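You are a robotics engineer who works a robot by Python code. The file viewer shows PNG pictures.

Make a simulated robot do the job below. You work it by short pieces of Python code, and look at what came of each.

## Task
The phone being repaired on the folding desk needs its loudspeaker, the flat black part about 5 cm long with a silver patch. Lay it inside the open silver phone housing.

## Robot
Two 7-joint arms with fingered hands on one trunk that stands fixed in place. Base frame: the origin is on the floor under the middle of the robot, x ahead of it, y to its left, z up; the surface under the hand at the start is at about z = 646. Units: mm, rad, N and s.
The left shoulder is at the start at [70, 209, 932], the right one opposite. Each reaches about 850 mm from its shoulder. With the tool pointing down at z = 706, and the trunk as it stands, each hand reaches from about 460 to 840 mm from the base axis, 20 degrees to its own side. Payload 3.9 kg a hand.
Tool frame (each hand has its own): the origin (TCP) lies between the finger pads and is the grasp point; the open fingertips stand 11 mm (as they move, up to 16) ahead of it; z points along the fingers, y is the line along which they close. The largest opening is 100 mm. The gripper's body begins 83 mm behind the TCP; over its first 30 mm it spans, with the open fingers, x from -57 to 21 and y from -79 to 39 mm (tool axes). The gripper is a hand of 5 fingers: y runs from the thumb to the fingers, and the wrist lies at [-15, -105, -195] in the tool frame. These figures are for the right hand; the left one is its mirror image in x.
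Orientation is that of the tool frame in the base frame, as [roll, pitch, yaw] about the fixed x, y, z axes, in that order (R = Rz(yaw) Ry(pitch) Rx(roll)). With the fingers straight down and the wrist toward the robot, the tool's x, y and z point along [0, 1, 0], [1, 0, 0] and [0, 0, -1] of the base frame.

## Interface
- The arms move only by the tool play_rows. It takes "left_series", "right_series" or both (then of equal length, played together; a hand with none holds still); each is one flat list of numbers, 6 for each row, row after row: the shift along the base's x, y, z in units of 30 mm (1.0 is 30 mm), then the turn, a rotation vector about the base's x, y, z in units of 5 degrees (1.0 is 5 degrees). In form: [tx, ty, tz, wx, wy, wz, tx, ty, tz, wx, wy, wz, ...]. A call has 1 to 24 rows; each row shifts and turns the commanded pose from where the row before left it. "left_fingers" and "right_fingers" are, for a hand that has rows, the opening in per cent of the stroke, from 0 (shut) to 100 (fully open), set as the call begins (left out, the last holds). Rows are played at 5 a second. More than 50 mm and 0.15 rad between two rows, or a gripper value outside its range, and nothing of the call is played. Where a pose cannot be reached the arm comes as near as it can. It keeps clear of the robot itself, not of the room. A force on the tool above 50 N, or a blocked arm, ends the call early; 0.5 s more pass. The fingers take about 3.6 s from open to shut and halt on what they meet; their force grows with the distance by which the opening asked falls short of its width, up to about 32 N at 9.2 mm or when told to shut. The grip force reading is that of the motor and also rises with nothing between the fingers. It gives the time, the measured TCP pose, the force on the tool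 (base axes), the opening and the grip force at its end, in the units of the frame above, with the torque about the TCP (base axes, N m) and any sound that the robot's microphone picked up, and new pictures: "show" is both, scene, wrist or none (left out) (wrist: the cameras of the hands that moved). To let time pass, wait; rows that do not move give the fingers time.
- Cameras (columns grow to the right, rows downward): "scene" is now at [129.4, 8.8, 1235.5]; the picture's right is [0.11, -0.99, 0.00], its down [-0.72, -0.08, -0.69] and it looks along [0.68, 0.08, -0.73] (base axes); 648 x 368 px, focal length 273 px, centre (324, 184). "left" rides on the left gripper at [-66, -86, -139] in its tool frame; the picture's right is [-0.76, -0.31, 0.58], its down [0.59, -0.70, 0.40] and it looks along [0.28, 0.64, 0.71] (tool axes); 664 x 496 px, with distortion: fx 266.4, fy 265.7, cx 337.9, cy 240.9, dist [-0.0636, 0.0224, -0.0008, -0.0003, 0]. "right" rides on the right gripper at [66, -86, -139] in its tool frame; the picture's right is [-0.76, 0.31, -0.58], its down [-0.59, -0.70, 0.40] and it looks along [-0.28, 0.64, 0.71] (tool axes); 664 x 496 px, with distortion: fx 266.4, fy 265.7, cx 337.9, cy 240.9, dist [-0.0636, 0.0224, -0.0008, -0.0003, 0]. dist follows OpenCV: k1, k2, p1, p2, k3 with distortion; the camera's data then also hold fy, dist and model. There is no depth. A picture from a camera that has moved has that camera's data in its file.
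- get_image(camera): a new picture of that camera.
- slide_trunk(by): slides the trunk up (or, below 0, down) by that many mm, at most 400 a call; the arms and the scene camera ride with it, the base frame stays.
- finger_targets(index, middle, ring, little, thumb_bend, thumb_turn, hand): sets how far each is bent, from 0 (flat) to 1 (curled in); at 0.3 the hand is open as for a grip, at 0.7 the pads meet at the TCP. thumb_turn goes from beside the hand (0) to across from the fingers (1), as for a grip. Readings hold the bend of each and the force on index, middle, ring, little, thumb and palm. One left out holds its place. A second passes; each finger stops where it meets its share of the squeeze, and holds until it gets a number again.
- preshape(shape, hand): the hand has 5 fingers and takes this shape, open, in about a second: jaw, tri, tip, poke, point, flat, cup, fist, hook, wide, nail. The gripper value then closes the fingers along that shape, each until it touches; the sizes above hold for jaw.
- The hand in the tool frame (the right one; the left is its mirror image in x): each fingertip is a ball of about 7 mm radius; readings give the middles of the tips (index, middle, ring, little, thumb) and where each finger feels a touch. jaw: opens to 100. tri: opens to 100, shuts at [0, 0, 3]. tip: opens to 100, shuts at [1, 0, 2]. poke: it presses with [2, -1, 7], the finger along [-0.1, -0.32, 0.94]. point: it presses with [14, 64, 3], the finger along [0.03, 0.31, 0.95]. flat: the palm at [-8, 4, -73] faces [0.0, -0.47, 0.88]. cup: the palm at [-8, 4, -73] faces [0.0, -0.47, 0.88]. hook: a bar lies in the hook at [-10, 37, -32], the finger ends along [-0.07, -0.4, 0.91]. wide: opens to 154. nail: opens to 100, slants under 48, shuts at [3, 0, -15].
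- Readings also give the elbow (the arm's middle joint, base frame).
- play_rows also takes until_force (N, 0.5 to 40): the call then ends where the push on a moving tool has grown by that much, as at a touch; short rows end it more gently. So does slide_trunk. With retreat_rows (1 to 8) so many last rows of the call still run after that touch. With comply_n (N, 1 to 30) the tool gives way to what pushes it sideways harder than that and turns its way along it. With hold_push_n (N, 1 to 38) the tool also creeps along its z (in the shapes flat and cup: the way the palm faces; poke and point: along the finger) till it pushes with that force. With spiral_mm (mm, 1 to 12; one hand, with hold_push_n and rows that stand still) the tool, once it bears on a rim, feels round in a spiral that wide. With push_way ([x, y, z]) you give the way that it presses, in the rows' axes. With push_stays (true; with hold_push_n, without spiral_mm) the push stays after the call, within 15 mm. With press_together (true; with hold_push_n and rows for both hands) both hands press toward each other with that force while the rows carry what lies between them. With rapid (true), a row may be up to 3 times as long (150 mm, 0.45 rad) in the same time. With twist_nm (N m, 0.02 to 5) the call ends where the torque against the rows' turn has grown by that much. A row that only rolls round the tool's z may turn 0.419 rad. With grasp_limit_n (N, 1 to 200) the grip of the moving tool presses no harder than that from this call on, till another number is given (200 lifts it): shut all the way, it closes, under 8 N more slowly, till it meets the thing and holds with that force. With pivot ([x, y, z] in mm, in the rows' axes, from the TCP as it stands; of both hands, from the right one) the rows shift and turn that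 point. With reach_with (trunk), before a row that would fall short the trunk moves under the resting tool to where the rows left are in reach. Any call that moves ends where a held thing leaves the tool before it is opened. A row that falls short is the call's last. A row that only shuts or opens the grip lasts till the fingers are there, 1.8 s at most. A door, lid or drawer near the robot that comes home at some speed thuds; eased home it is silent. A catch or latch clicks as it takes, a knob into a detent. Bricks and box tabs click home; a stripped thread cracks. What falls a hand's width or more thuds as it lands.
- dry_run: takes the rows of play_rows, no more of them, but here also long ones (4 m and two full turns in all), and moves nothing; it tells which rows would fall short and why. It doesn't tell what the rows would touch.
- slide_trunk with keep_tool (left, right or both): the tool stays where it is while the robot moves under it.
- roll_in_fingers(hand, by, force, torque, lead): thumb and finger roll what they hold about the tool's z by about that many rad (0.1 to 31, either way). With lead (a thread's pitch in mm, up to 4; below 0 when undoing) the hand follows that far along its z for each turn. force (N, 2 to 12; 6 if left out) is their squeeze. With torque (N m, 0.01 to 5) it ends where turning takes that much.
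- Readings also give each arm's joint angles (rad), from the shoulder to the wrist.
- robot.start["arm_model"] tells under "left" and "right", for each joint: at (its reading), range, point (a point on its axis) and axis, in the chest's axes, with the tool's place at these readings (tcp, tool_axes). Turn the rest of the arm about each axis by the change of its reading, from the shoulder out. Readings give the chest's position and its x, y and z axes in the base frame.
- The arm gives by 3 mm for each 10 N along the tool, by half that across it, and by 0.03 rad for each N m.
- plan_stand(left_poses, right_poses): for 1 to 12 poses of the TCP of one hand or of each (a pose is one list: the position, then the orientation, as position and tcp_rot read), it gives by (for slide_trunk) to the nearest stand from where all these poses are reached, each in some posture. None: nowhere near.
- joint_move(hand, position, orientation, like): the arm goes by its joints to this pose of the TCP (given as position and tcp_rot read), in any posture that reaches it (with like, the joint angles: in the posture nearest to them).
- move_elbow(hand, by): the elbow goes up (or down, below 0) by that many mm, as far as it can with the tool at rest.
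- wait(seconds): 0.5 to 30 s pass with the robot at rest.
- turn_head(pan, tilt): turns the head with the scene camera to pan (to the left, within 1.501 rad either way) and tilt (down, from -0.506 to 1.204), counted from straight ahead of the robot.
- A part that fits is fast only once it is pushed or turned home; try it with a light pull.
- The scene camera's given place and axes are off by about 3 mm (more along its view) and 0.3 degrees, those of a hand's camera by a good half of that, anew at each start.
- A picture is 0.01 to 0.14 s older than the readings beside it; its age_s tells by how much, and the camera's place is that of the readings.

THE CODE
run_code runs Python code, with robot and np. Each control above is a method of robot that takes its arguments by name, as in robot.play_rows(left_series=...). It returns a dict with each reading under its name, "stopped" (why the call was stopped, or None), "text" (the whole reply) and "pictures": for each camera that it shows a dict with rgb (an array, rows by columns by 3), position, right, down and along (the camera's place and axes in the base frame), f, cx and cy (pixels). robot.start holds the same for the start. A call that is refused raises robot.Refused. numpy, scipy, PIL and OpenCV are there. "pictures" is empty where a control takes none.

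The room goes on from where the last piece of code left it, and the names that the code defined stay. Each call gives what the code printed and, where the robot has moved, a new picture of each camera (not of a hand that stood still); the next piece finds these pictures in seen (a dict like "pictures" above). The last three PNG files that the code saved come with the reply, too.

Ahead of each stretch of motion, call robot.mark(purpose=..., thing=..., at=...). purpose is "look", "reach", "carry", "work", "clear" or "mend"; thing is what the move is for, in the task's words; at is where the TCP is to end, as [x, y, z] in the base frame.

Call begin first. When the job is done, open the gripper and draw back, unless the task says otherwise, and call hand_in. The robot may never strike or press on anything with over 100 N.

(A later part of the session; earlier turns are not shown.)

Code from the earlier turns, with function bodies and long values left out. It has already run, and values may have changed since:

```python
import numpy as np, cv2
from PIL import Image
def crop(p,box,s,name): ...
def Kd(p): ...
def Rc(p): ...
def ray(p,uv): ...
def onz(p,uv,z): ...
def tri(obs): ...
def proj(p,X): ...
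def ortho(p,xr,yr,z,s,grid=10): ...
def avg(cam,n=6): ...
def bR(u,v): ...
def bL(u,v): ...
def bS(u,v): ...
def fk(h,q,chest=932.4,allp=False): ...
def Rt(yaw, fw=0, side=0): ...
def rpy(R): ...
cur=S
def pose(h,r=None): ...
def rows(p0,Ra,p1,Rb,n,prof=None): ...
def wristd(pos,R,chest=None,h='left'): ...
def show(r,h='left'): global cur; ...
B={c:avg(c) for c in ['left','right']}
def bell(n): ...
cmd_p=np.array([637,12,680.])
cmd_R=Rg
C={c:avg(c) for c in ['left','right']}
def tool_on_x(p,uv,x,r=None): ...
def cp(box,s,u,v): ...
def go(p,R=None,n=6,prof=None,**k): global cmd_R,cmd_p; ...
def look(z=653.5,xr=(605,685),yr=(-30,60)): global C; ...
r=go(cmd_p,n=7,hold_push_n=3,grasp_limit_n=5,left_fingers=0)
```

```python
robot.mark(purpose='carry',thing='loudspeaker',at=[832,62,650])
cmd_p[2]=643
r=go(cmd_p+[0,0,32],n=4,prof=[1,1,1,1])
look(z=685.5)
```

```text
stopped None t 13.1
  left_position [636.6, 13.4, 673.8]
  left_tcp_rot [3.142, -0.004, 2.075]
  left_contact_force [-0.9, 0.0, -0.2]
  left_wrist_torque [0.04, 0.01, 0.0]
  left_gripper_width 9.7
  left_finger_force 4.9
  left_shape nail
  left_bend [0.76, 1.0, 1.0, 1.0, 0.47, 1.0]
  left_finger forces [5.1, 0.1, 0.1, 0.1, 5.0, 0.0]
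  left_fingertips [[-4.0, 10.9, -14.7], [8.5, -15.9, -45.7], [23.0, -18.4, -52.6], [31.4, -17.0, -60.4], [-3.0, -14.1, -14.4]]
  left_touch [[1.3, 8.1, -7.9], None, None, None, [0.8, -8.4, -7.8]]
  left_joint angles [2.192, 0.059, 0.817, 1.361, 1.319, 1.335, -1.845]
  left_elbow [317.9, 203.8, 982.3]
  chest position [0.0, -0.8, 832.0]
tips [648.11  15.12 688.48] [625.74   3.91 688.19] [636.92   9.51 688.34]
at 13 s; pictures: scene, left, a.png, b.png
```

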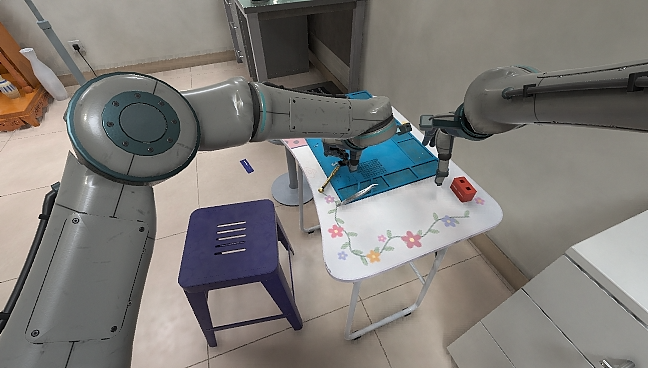

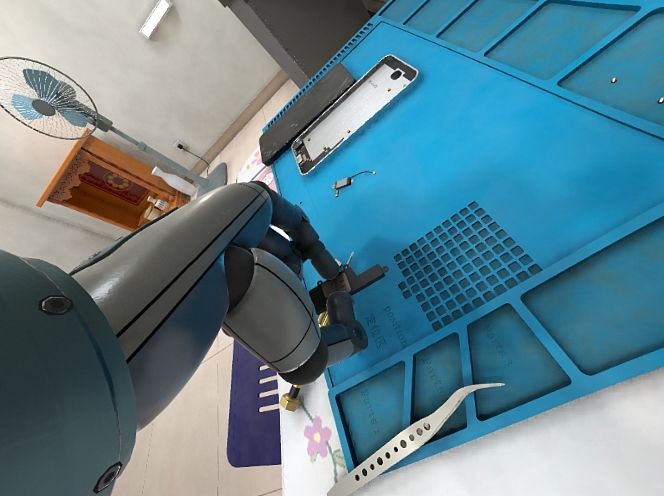

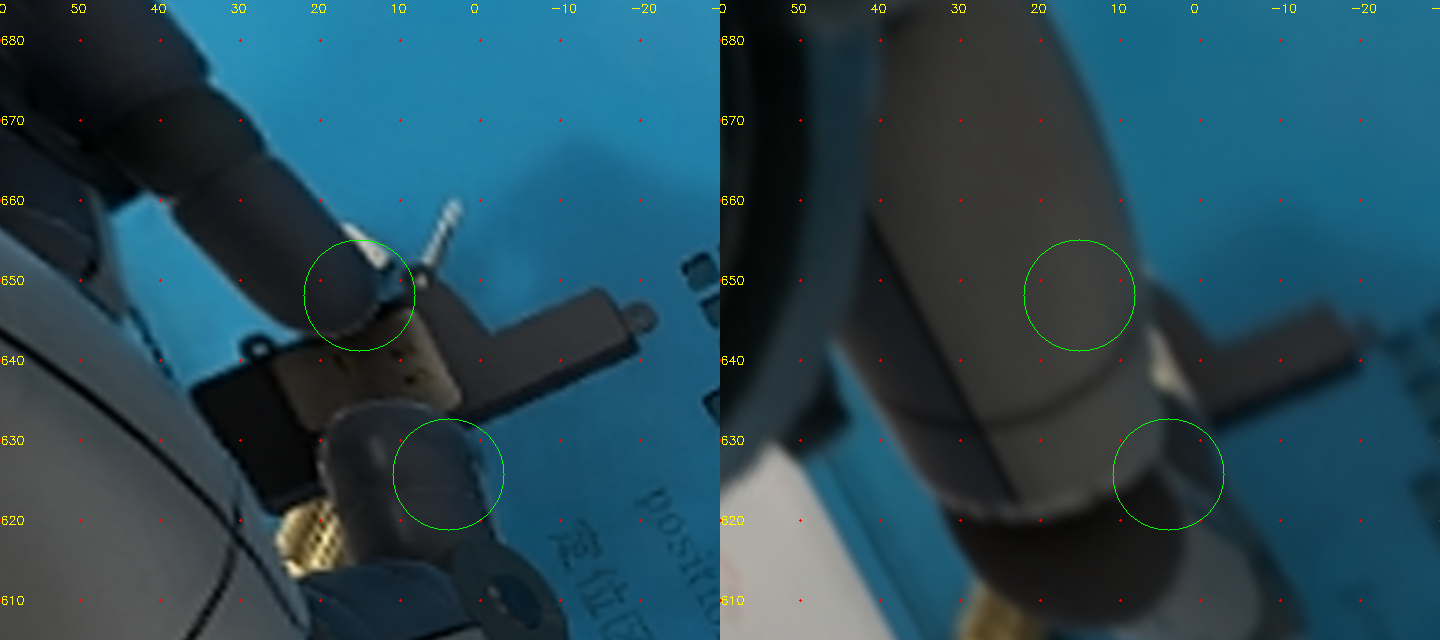

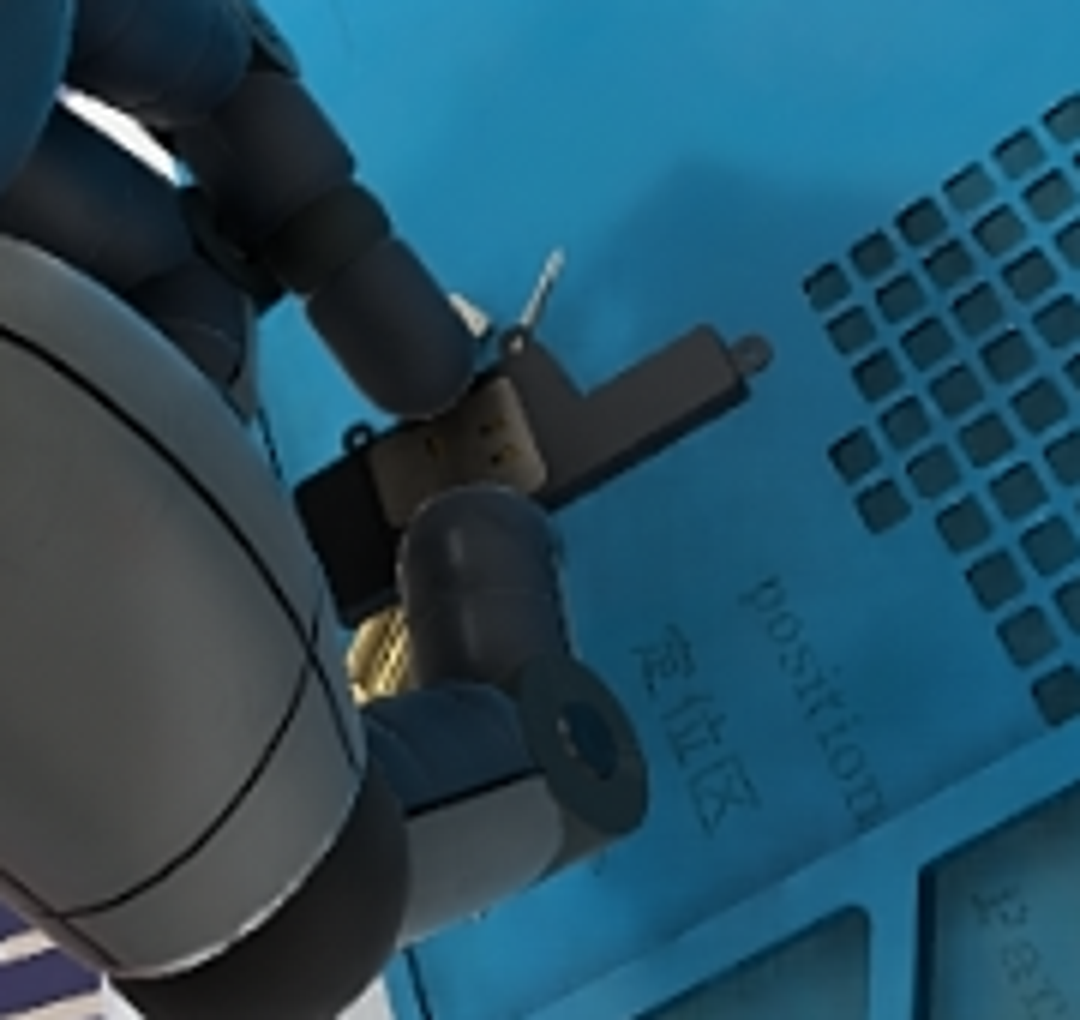

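```python
H0=C;r0=cur
crop(C['left'],(270,45,430,185),7,'a.png')
crop(B['left'],(350,10,490,130),8,'b.png')
Image.fromarray(np.vstack([np.hstack([ortho(p,(760,920),(-50,150),z,3.3,20) for p in (B['left'],C['left'])]) for z in (652,658)])).save('c.png')
```

```text
at 13 s; pictures: a.png, b.png, c.png
```

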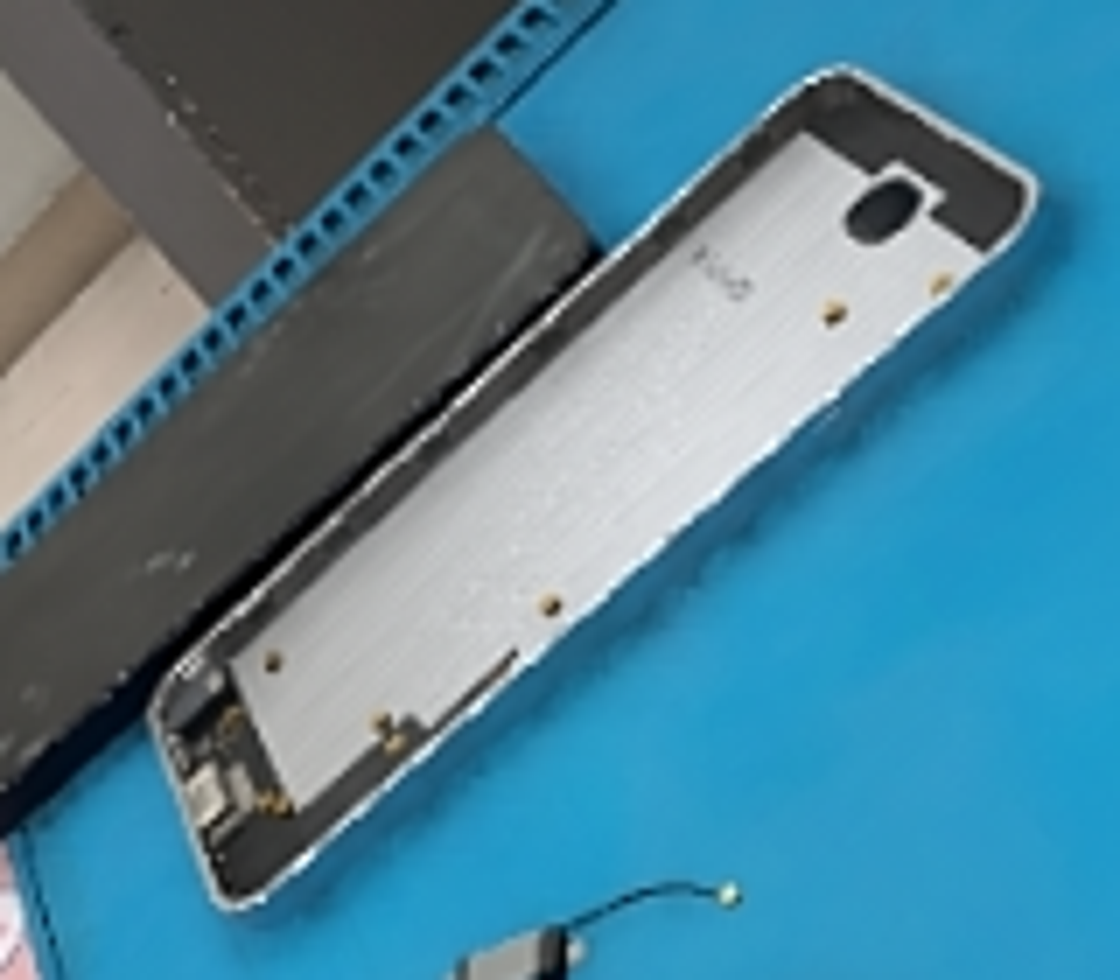

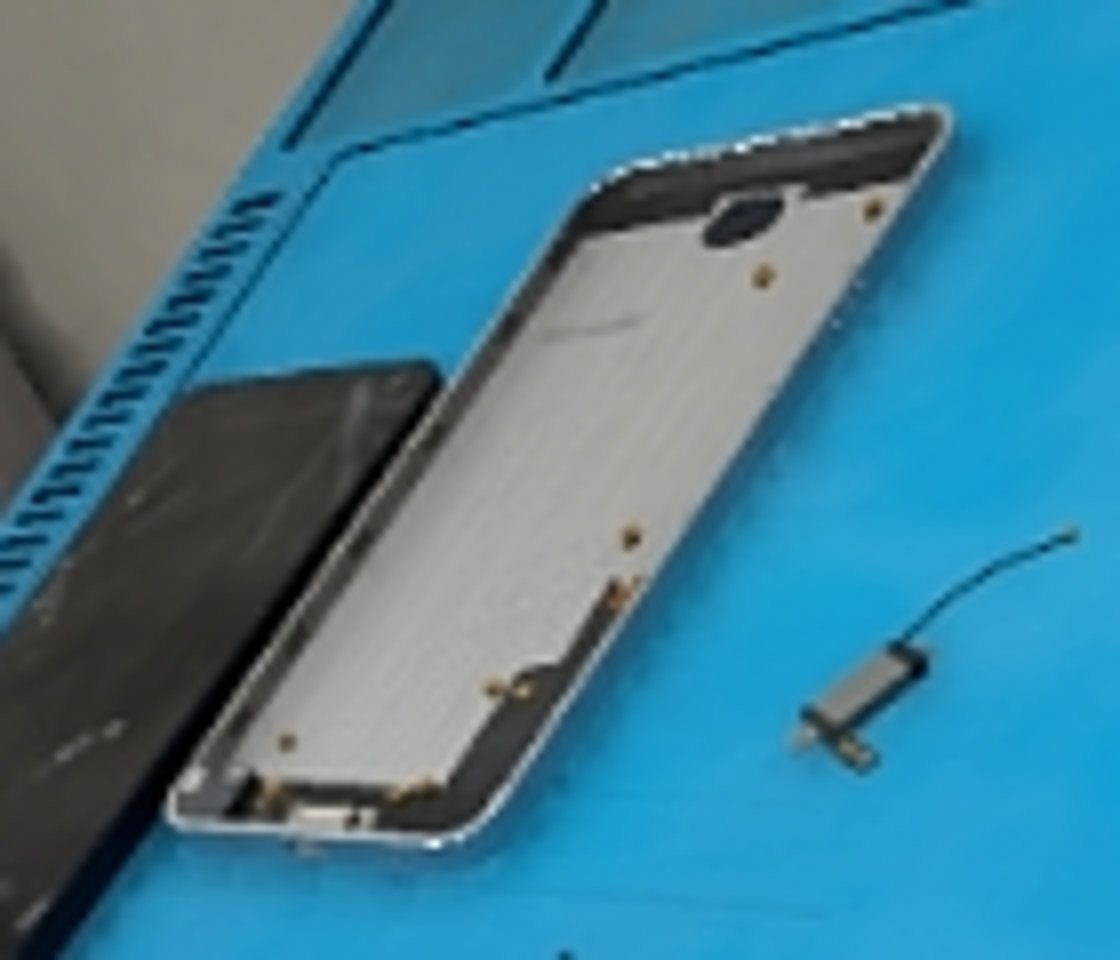

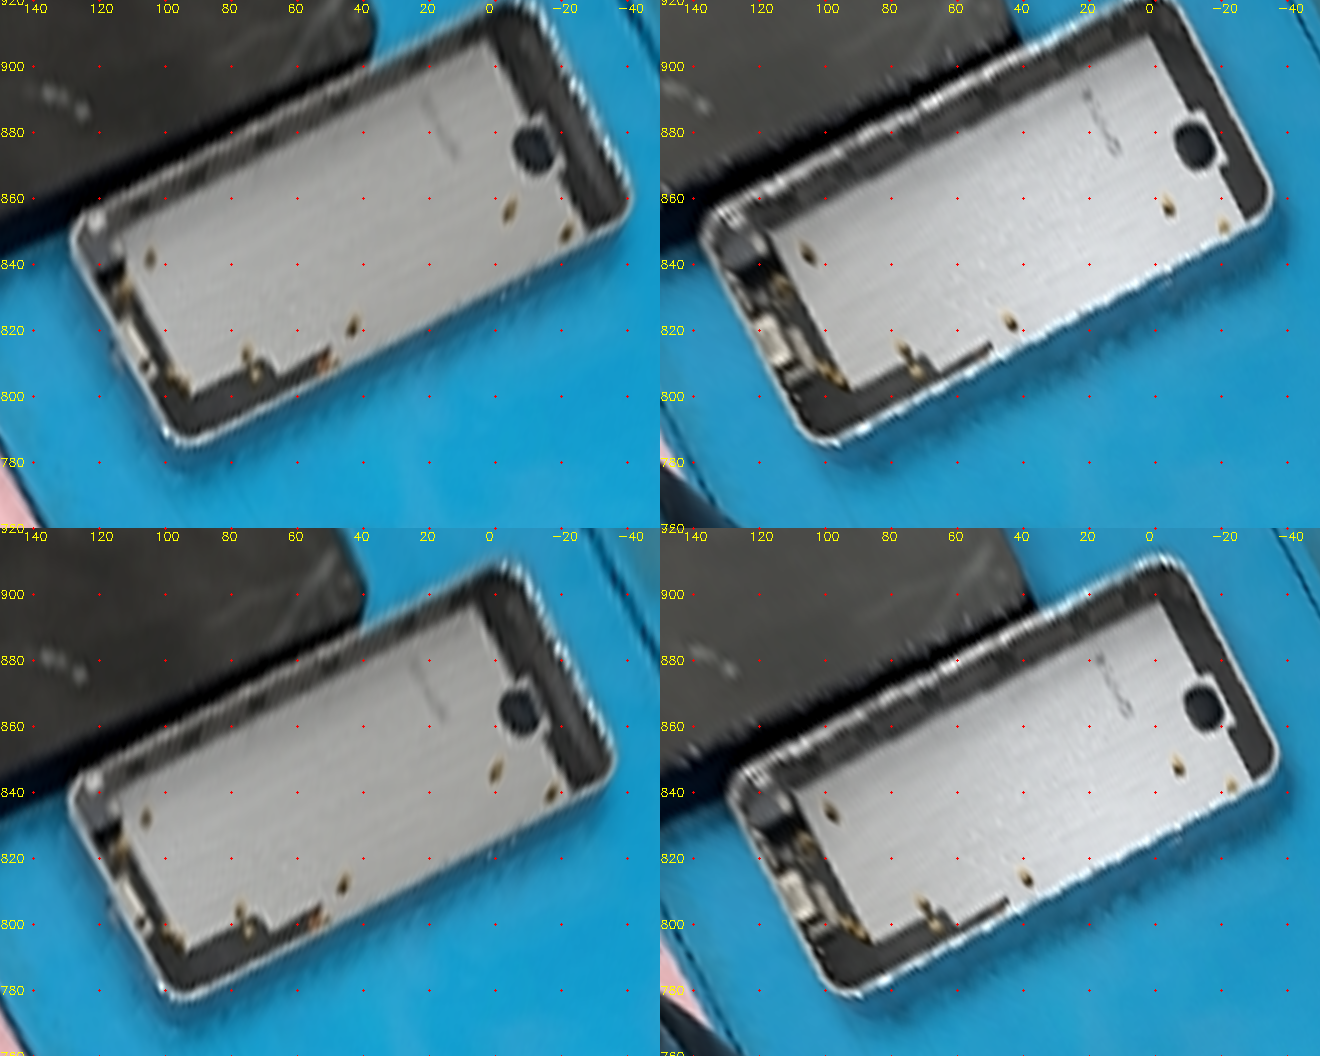

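```python
pin=np.array([0,0,-8.])
for yaw,fw,side in [(27,4,24),(27,2,26),(27,5,22),(20,4,24),(20,5,22),(33,3,25),(27,4,26)]:
    R=Rt(yaw,fw,side);pos=np.array([829.5,70.5,658])-R@pin
    ser=rows(cmd_p,cmd_R,pos+[0,0,24],R,16,bell(16))+rows(pos+[0,0,24],R,pos,R,4)
    print(yaw,fw,side,pos,wristd(pos,R,832),robot.dry_run(left_series=ser)['text'])
```

```text
27 4 24 [831.43  67.83 650.71] (np.float64(625.0500485973638), np.float64(815.0062424368223)) every row is in reach
left fingertips at the last pose, as now bent (base frame): [[839.0, 74.0, 666.0], [803.0, 82.0, 687.0], [793.0, 95.0, 687.0], [789.0, 106.0, 691.0], [817.0, 63.0, 664.0]]
27 2 26 [831.32  67.49 650.81] (np.float64(626.1444072758375), np.float64(815.7360915241675)) every row is in reach
left fingertips at the last pose, as now bent (base frame): [[840.0, 74.0, 665.0], [804.0, 83.0, 687.0], [794.0, 96.0, 687.0], [790.0, 108.0, 690.0], [817.0, 63.0, 664.0]]
27 5 22 [831.44  68.12 650.61] (np.float64(626.1906220567373), np.float64(815.9745351721849)) every row is in reach
left fingertips at the last pose, as now bent (base frame): [[839.0, 74.0, 666.0], [803.0, 81.0, 688.0], [793.0, 94.0, 688.0], [789.0, 105.0, 693.0], [817.0, 63.0, 663.0]]
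20 4 24 [831.09  67.62 650.71] (np.float64(626.5386962375977), np.float64(815.0062424368223)) every row is in reach
left fingertips at the last pose, as now bent (base frame): [[840.0, 72.0, 666.0], [805.0, 85.0, 687.0], [797.0, 99.0, 687.0], [794.0, 111.0, 691.0], [816.0, 65.0, 664.0]]
20 5 22 [831.13  67.9  650.61] (np.float64(626.7024923752666), np.float64(815.9745351721849)) every row is in reach
left fingertips at the last pose, as now bent (base frame): [[840.0, 72.0, 666.0], [805.0, 84.0, 688.0], [796.0, 98.0, 688.0], [794.0, 110.0, 693.0], [816.0, 65.0, 663.0]]
33 3 25 [831.66  67.87 650.76] (np.float64(625.9364976954329), np.float64(815.4214287572818)) every row is in reach
left fingertips at the last pose, as now bent (base frame): [[839.0, 75.0, 666.0], [802.0, 80.0, 687.0], [791.0, 92.0, 687.0], [786.0, 103.0, 691.0], [818.0, 62.0, 664.0]]
27 4 26 [831.54  67.6  650.83] (np.float64(621.8995035433678), np.float64(811.7810864620872)) every row is in reach
left fingertips at the last pose, as now bent (base frame): [[840.0, 74.0, 666.0], [803.0, 83.0, 686.0], [793.0, 96.0, 686.0], [789.0, 107.0, 689.0], [817.0, 63.0, 664.0]]
at 13 s; pictures: scene
```

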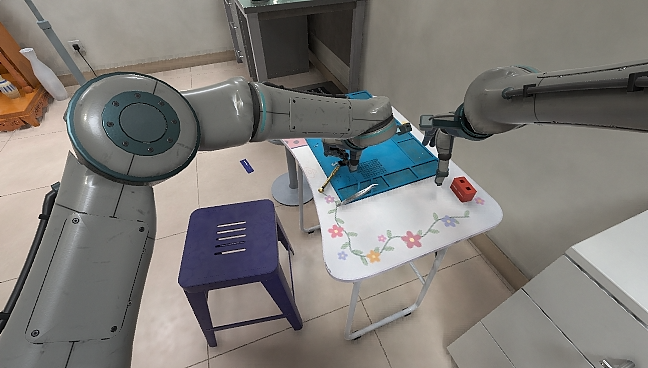

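```python
Rp=Rt(27,4,26);pp_=np.array([829.5,70.5,658])-Rp@pin
robot.mark(purpose='carry',thing='loudspeaker',at=[float(x) for x in pp_.round()])
r=go(pp_+[0,0,22],Rp,n=16)
look(z=651.5,xr=(770,880),yr=(20,130))
crop(C['right'],(130,0,310,140),6,'c.png')
```

```text
stopped None t 16.6
  left_position [832.2, 66.6, 671.0]
  left_tcp_rot [3.067, 0.454, 2.005]
  left_contact_force [-0.1, 0.1, 0.0]
  left_wrist_torque [-0.01, 0.01, -0.01]
  left_gripper_width 9.7
  left_finger_force 4.9
  left_shape nail
  left_bend [0.75, 1.0, 1.0, 1.0, 0.47, 1.0]
  left_finger forces [5.5, 0.1, 0.2, 0.0, 5.1, 0.0]
  left_fingertips [[-4.0, 10.9, -14.7], [8.5, -15.9, -45.7], [23.0, -18.4, -52.6], [31.4, -17.0, -60.4], [-3.0, -14.1, -14.4]]
  left_touch [[1.6, 8.8, -8.1], None, None, None, [0.7, -7.6, -8.0]]
  left_joint angles [1.689, 0.045, 1.072, 0.457, 1.478, 0.815, -2.199]
  left_elbow [360.9, 194.2, 851.1]
  chest position [0.1, -0.7, 832.0]
tips [839.73  73.61 686.66] [817.15  63.08 684.28] [828.44  68.34 685.47]
at 17 s; pictures: scene, left, a.png, b.png, c.png
```

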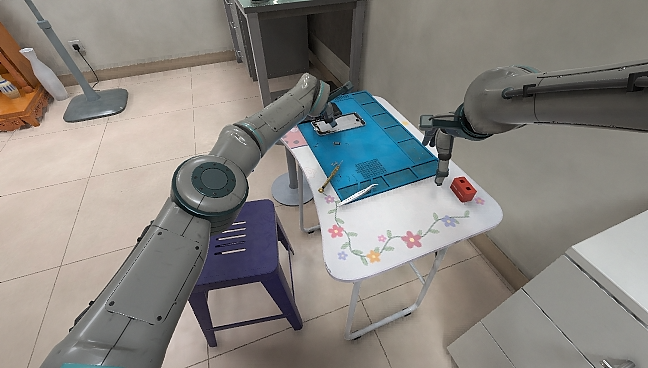

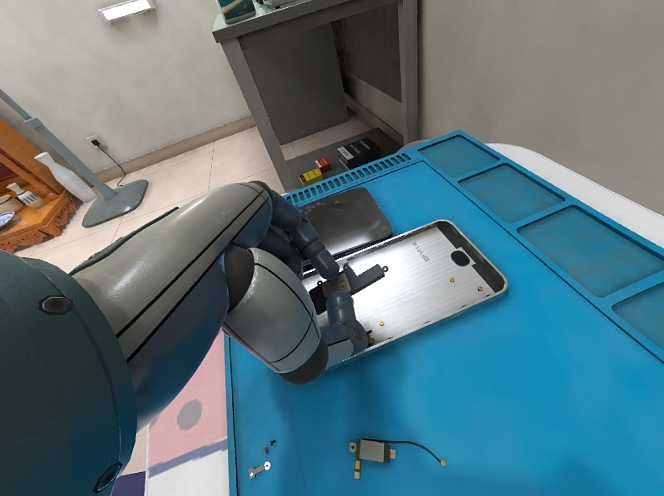

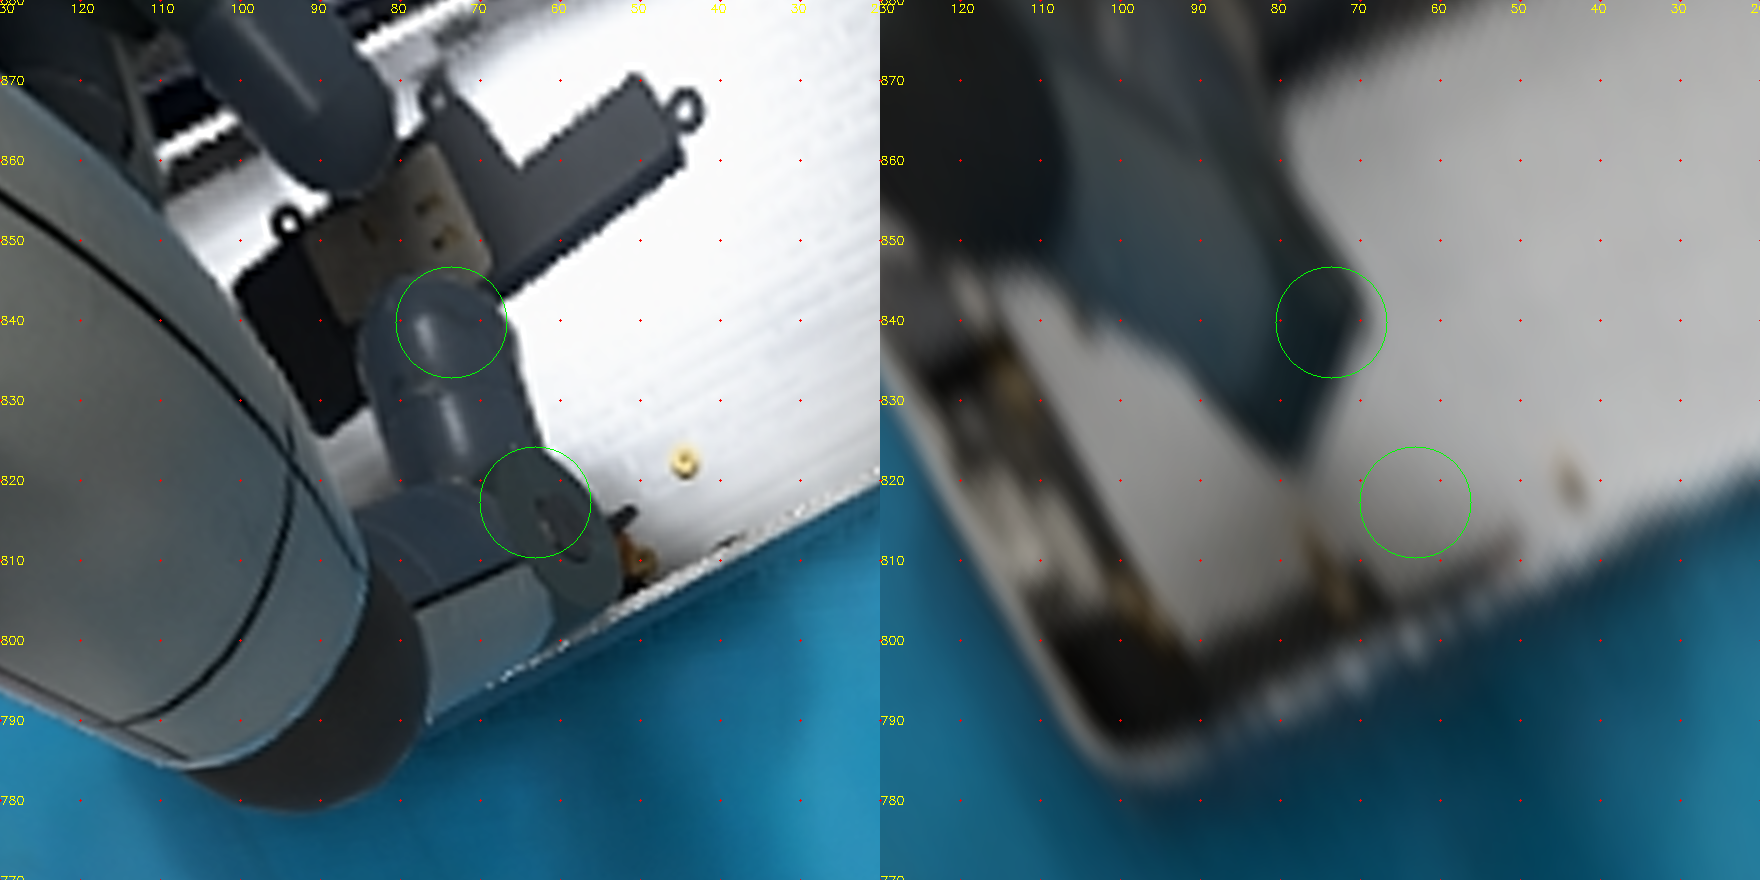

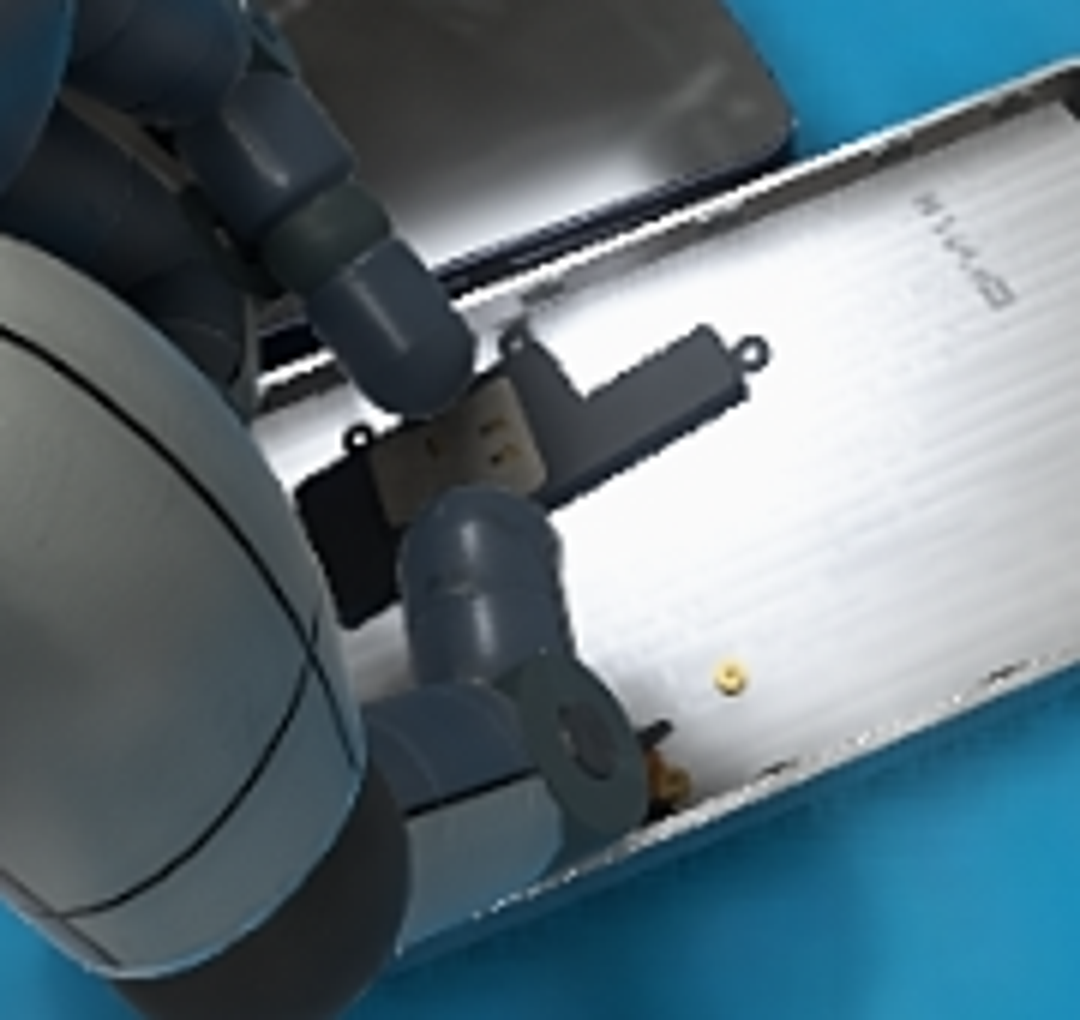

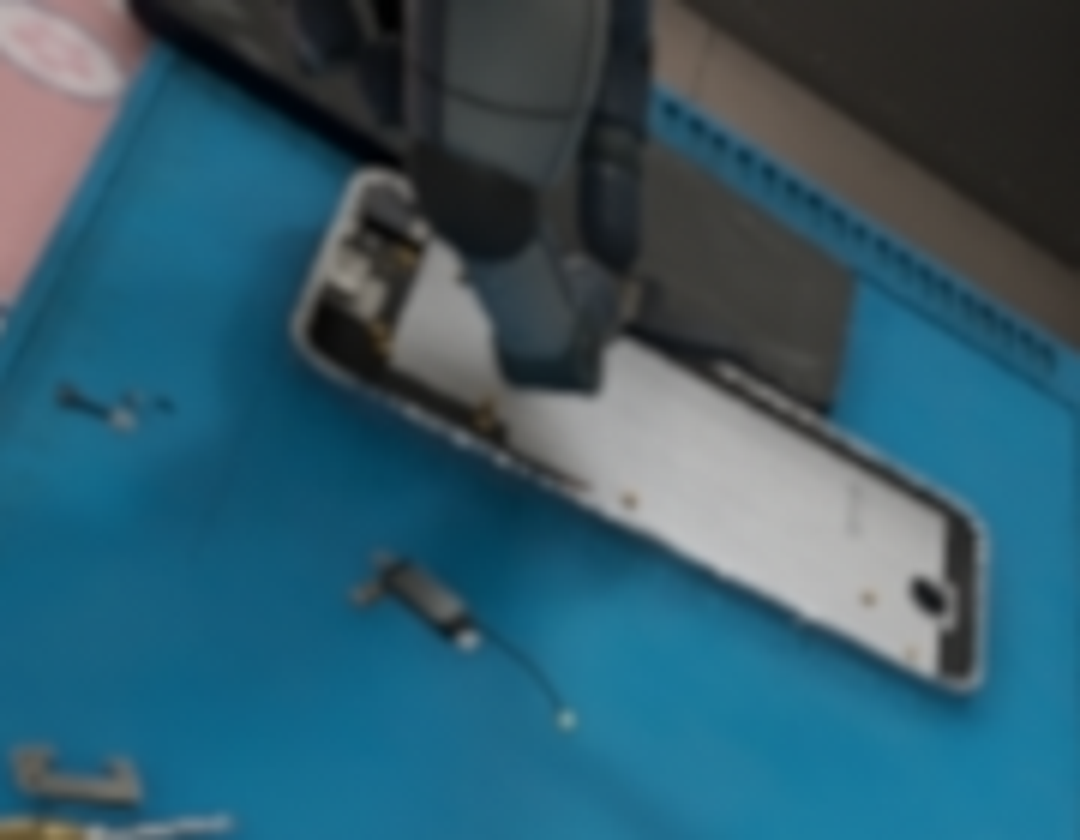

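```python
r=go(cmd_p+[0,0,-23],n=13,prof=[3,4,3,2,2,1.5,1.5,1,1,1,1,1,1],until_force=1.5)
look(z=651.5,xr=(770,880),yr=(20,130))
crop(C['right'],(130,0,310,140),6,'c.png')
```

```text
stopped stopped in row 13 (left hand): the force on the tool changed by as much as was asked; the commanded pose now lies on the row's line, as far along as the tool got t 20.1
  left_position [832.0, 67.1, 650.0]
  left_tcp_rot [3.067, 0.454, 2.007]
  left_contact_force [-0.7, 0.6, -0.8]
  left_wrist_torque [-0.01, 0.04, 0.01]
  left_gripper_width 9.7
  left_finger_force 4.6
  left_shape nail
  left_bend [0.75, 1.0, 1.0, 1.0, 0.47, 1.0]
  left_finger forces [5.6, 0.1, 0.0, 0.1, 5.5, 0.0]
  left_fingertips [[-3.8, 11.9, -14.8], [8.5, -15.9, -45.7], [23.0, -18.4, -52.6], [31.4, -17.0, -60.4], [-3.0, -14.1, -14.4]]
  left_touch [[-0.4, 9.2, -8.5], None, None, None, [1.1, -7.7, -8.0]]
  left_joint angles [1.653, 0.038, 1.068, 0.443, 1.471, 0.78, -2.176]
  left_elbow [361.2, 193.3, 842.9]
  chest position [0.0, -0.8, 832.0]
tips [840.3   74.77 665.73] [816.96  63.55 663.28] [828.63  69.16 664.5 ]
at 20 s; pictures: scene, left, a.png, b.png, c.png
```

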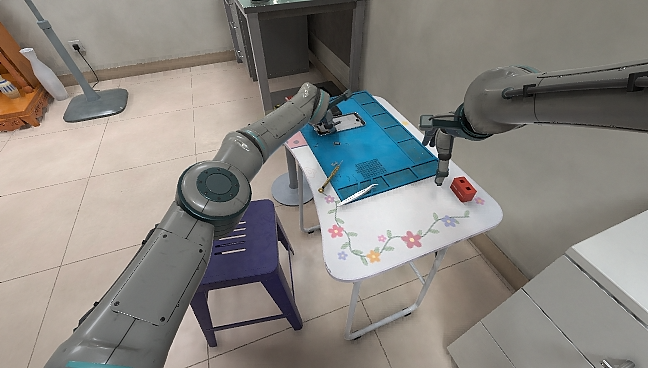

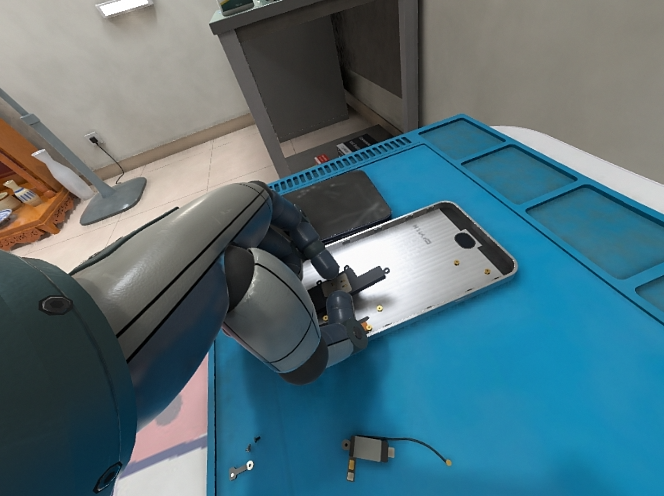

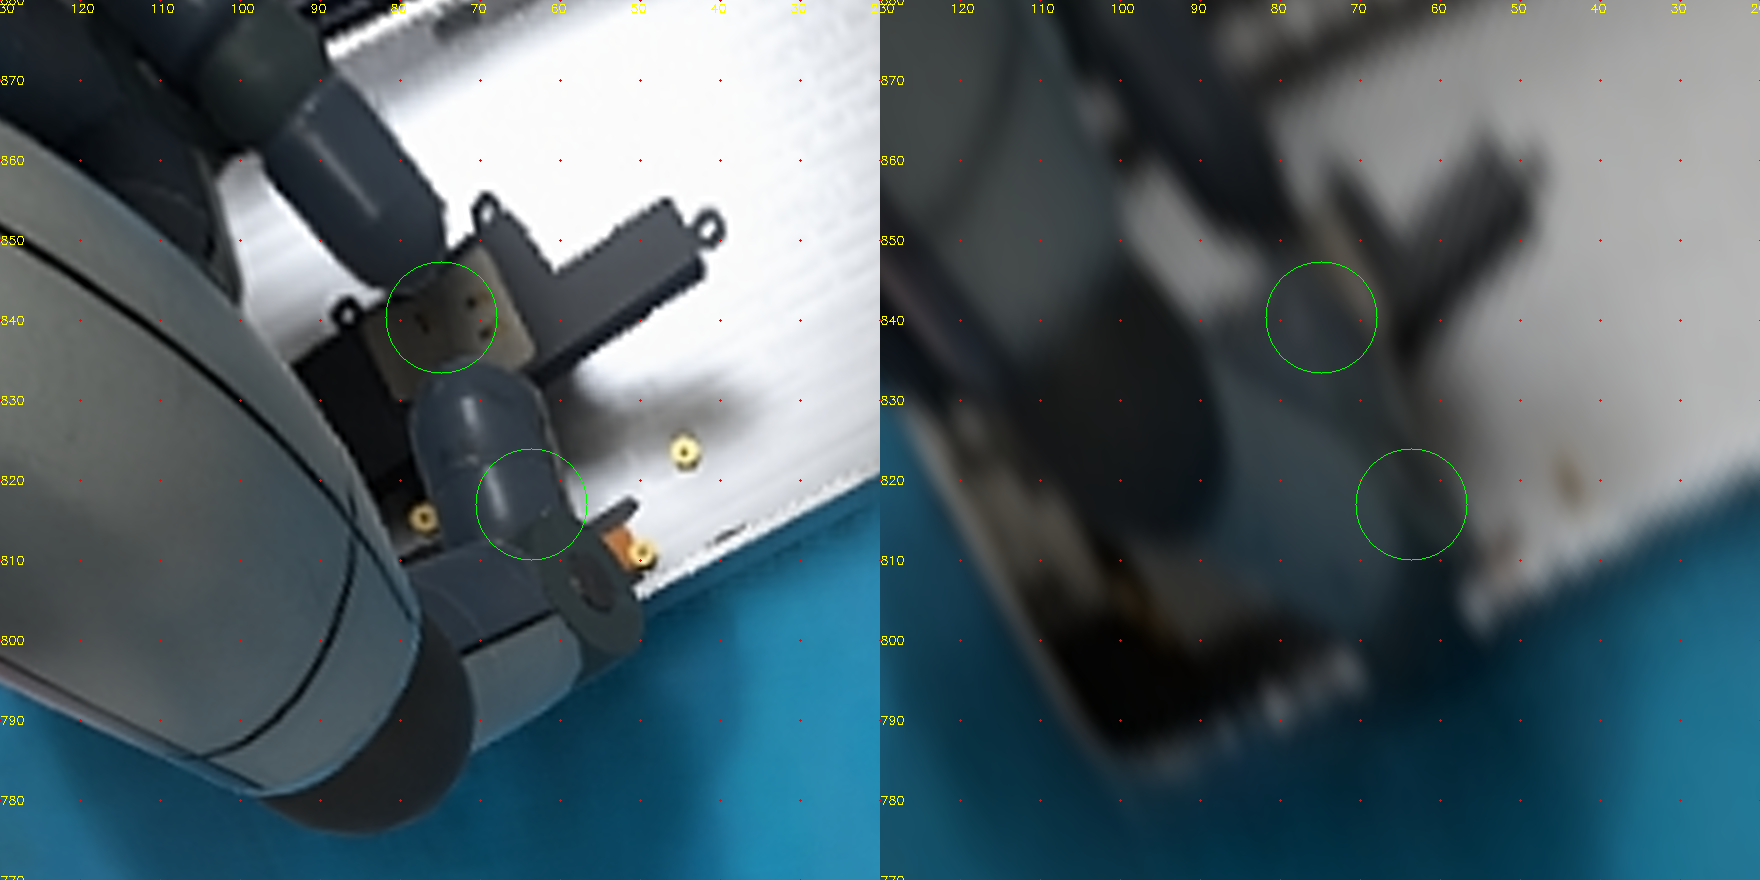

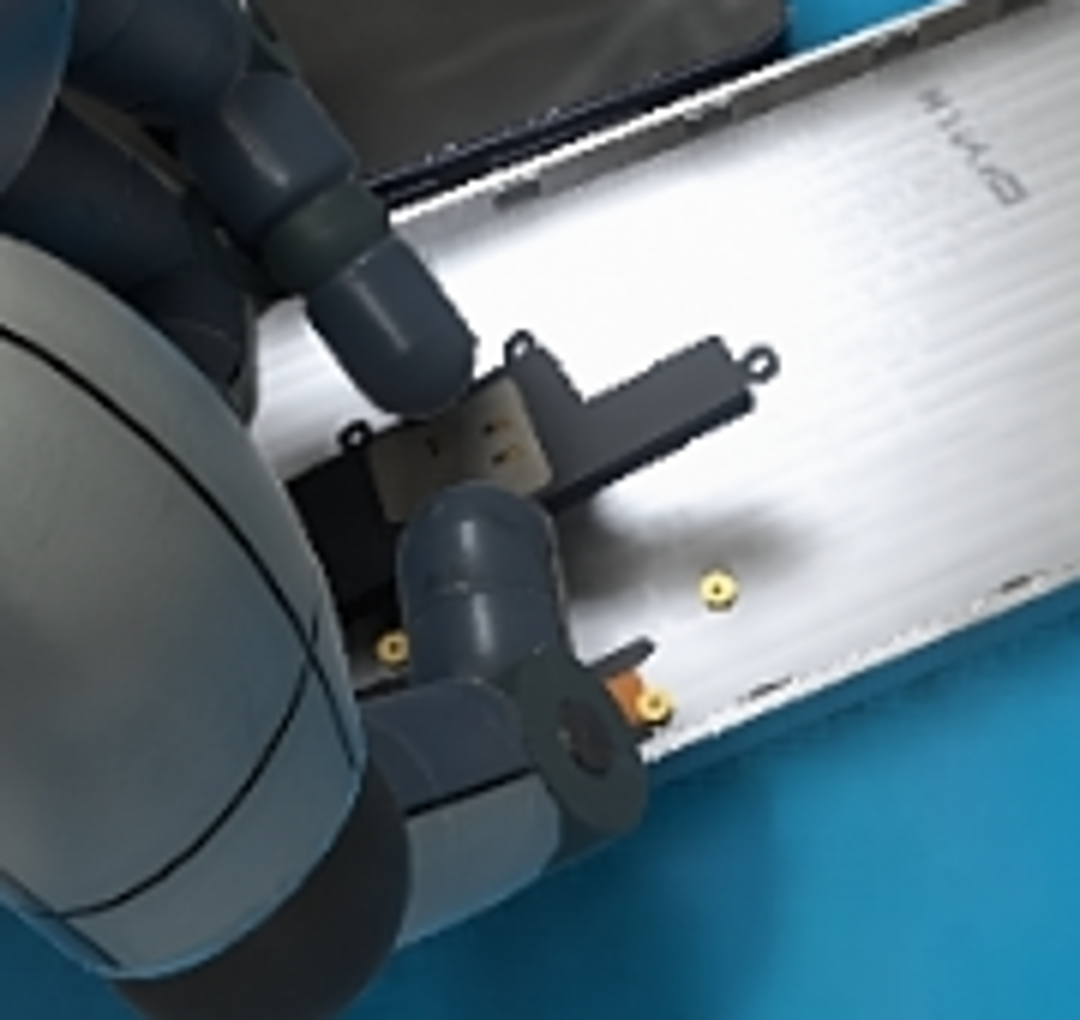

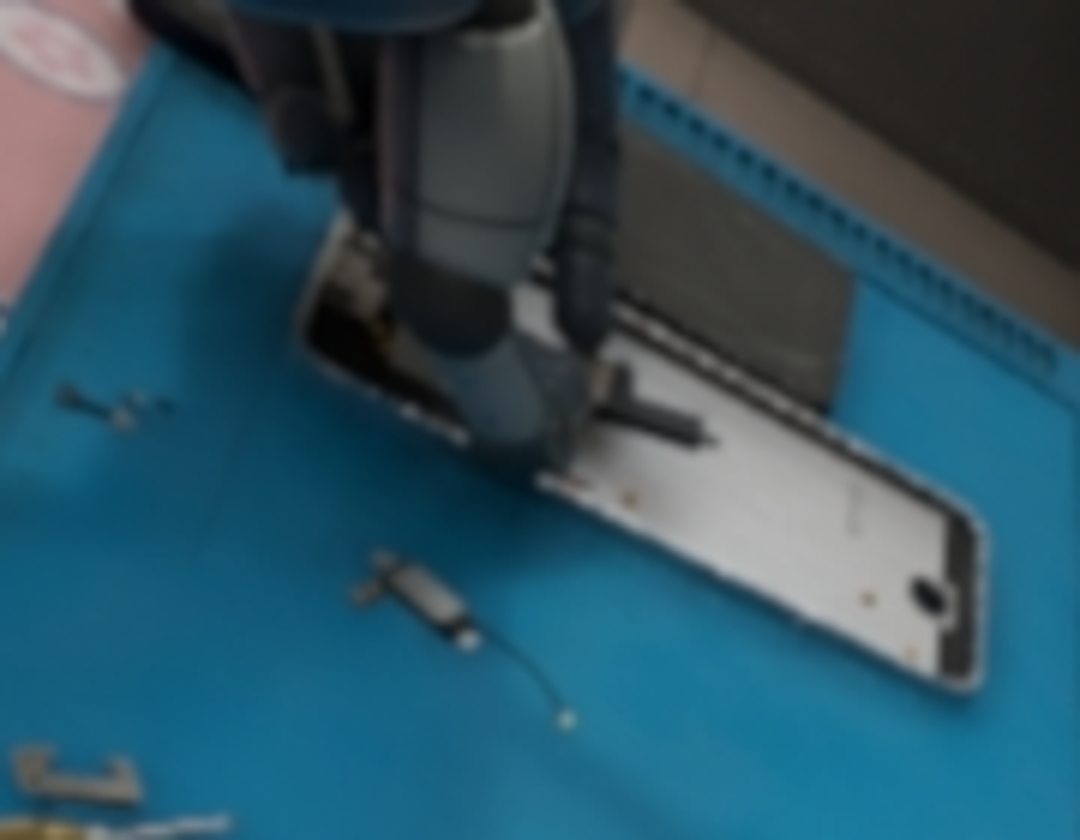

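```python
robot.mark(purpose='clear',thing='loudspeaker',at=[740,130,760])
cmd_p=np.array([831.5,67.6,650.5])
r=go(cmd_p+[0,0,1],n=5,prof=[0,0,1,1,1],left_fingers=24)
look(z=654.5,xr=(770,880),yr=(20,130))
crop(C['right'],(130,0,310,140),6,'c.png');print(r['text'][-300:])
```

```text
stopped None t 22.1
  left_position [831.9, 66.6, 651.0]
  left_tcp_rot [3.067, 0.454, 2.007]
  left_contact_force [-0.4, -0.7, -0.2]
  left_wrist_torque [0.0, 0.01, -0.02]
  left_gripper_width 26.1
  left_finger_force 0.1
  left_shape nail
  left_bend [0.71, 0.91, 0.94, 0.96, 0.47, 1.0]
  left_finger forces [0.1, 0.0, 0.0, 0.1, 0.4, 0.0]
  left_fingertips [[-3.3, 19.0, -14.1], [7.8, -12.2, -33.1], [23.6, -16.8, -40.7], [33.3, -16.2, -48.9], [-1.5, -22.7, -14.7]]
  left_touch [None, None, None, None, [2.1, -34.6, -9.9]]
  left_joint angles [1.656, 0.044, 1.065, 0.457, 1.468, 0.78, -2.168]
  left_elbow [358.3, 196.8, 842.9]
  chest position [0.0, -0.8, 832.0]
tips [846.51  77.63 666.36] [808.56  60.51 663.31] [827.53  69.07 664.83]
.236, -0.464, 0.421]
right_elbow: [169.2, -230.1, 1105.2]
left joints allow a turn about the tool's z of: [0.524, 0.0]
trunk travel left (down, up): [-474.0, 366.0]
chest position: [0.0, -0.8, 832.0]
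chest axes: [[1.0, 0.0, 0.0001], [0.0, 1.0, 0.0], [-0.0001, 0.0, 1.0]]
head pan, tilt: [0.11, 0.815]
at 22 s; pictures: scene, left, a.png, b.png, c.png
```

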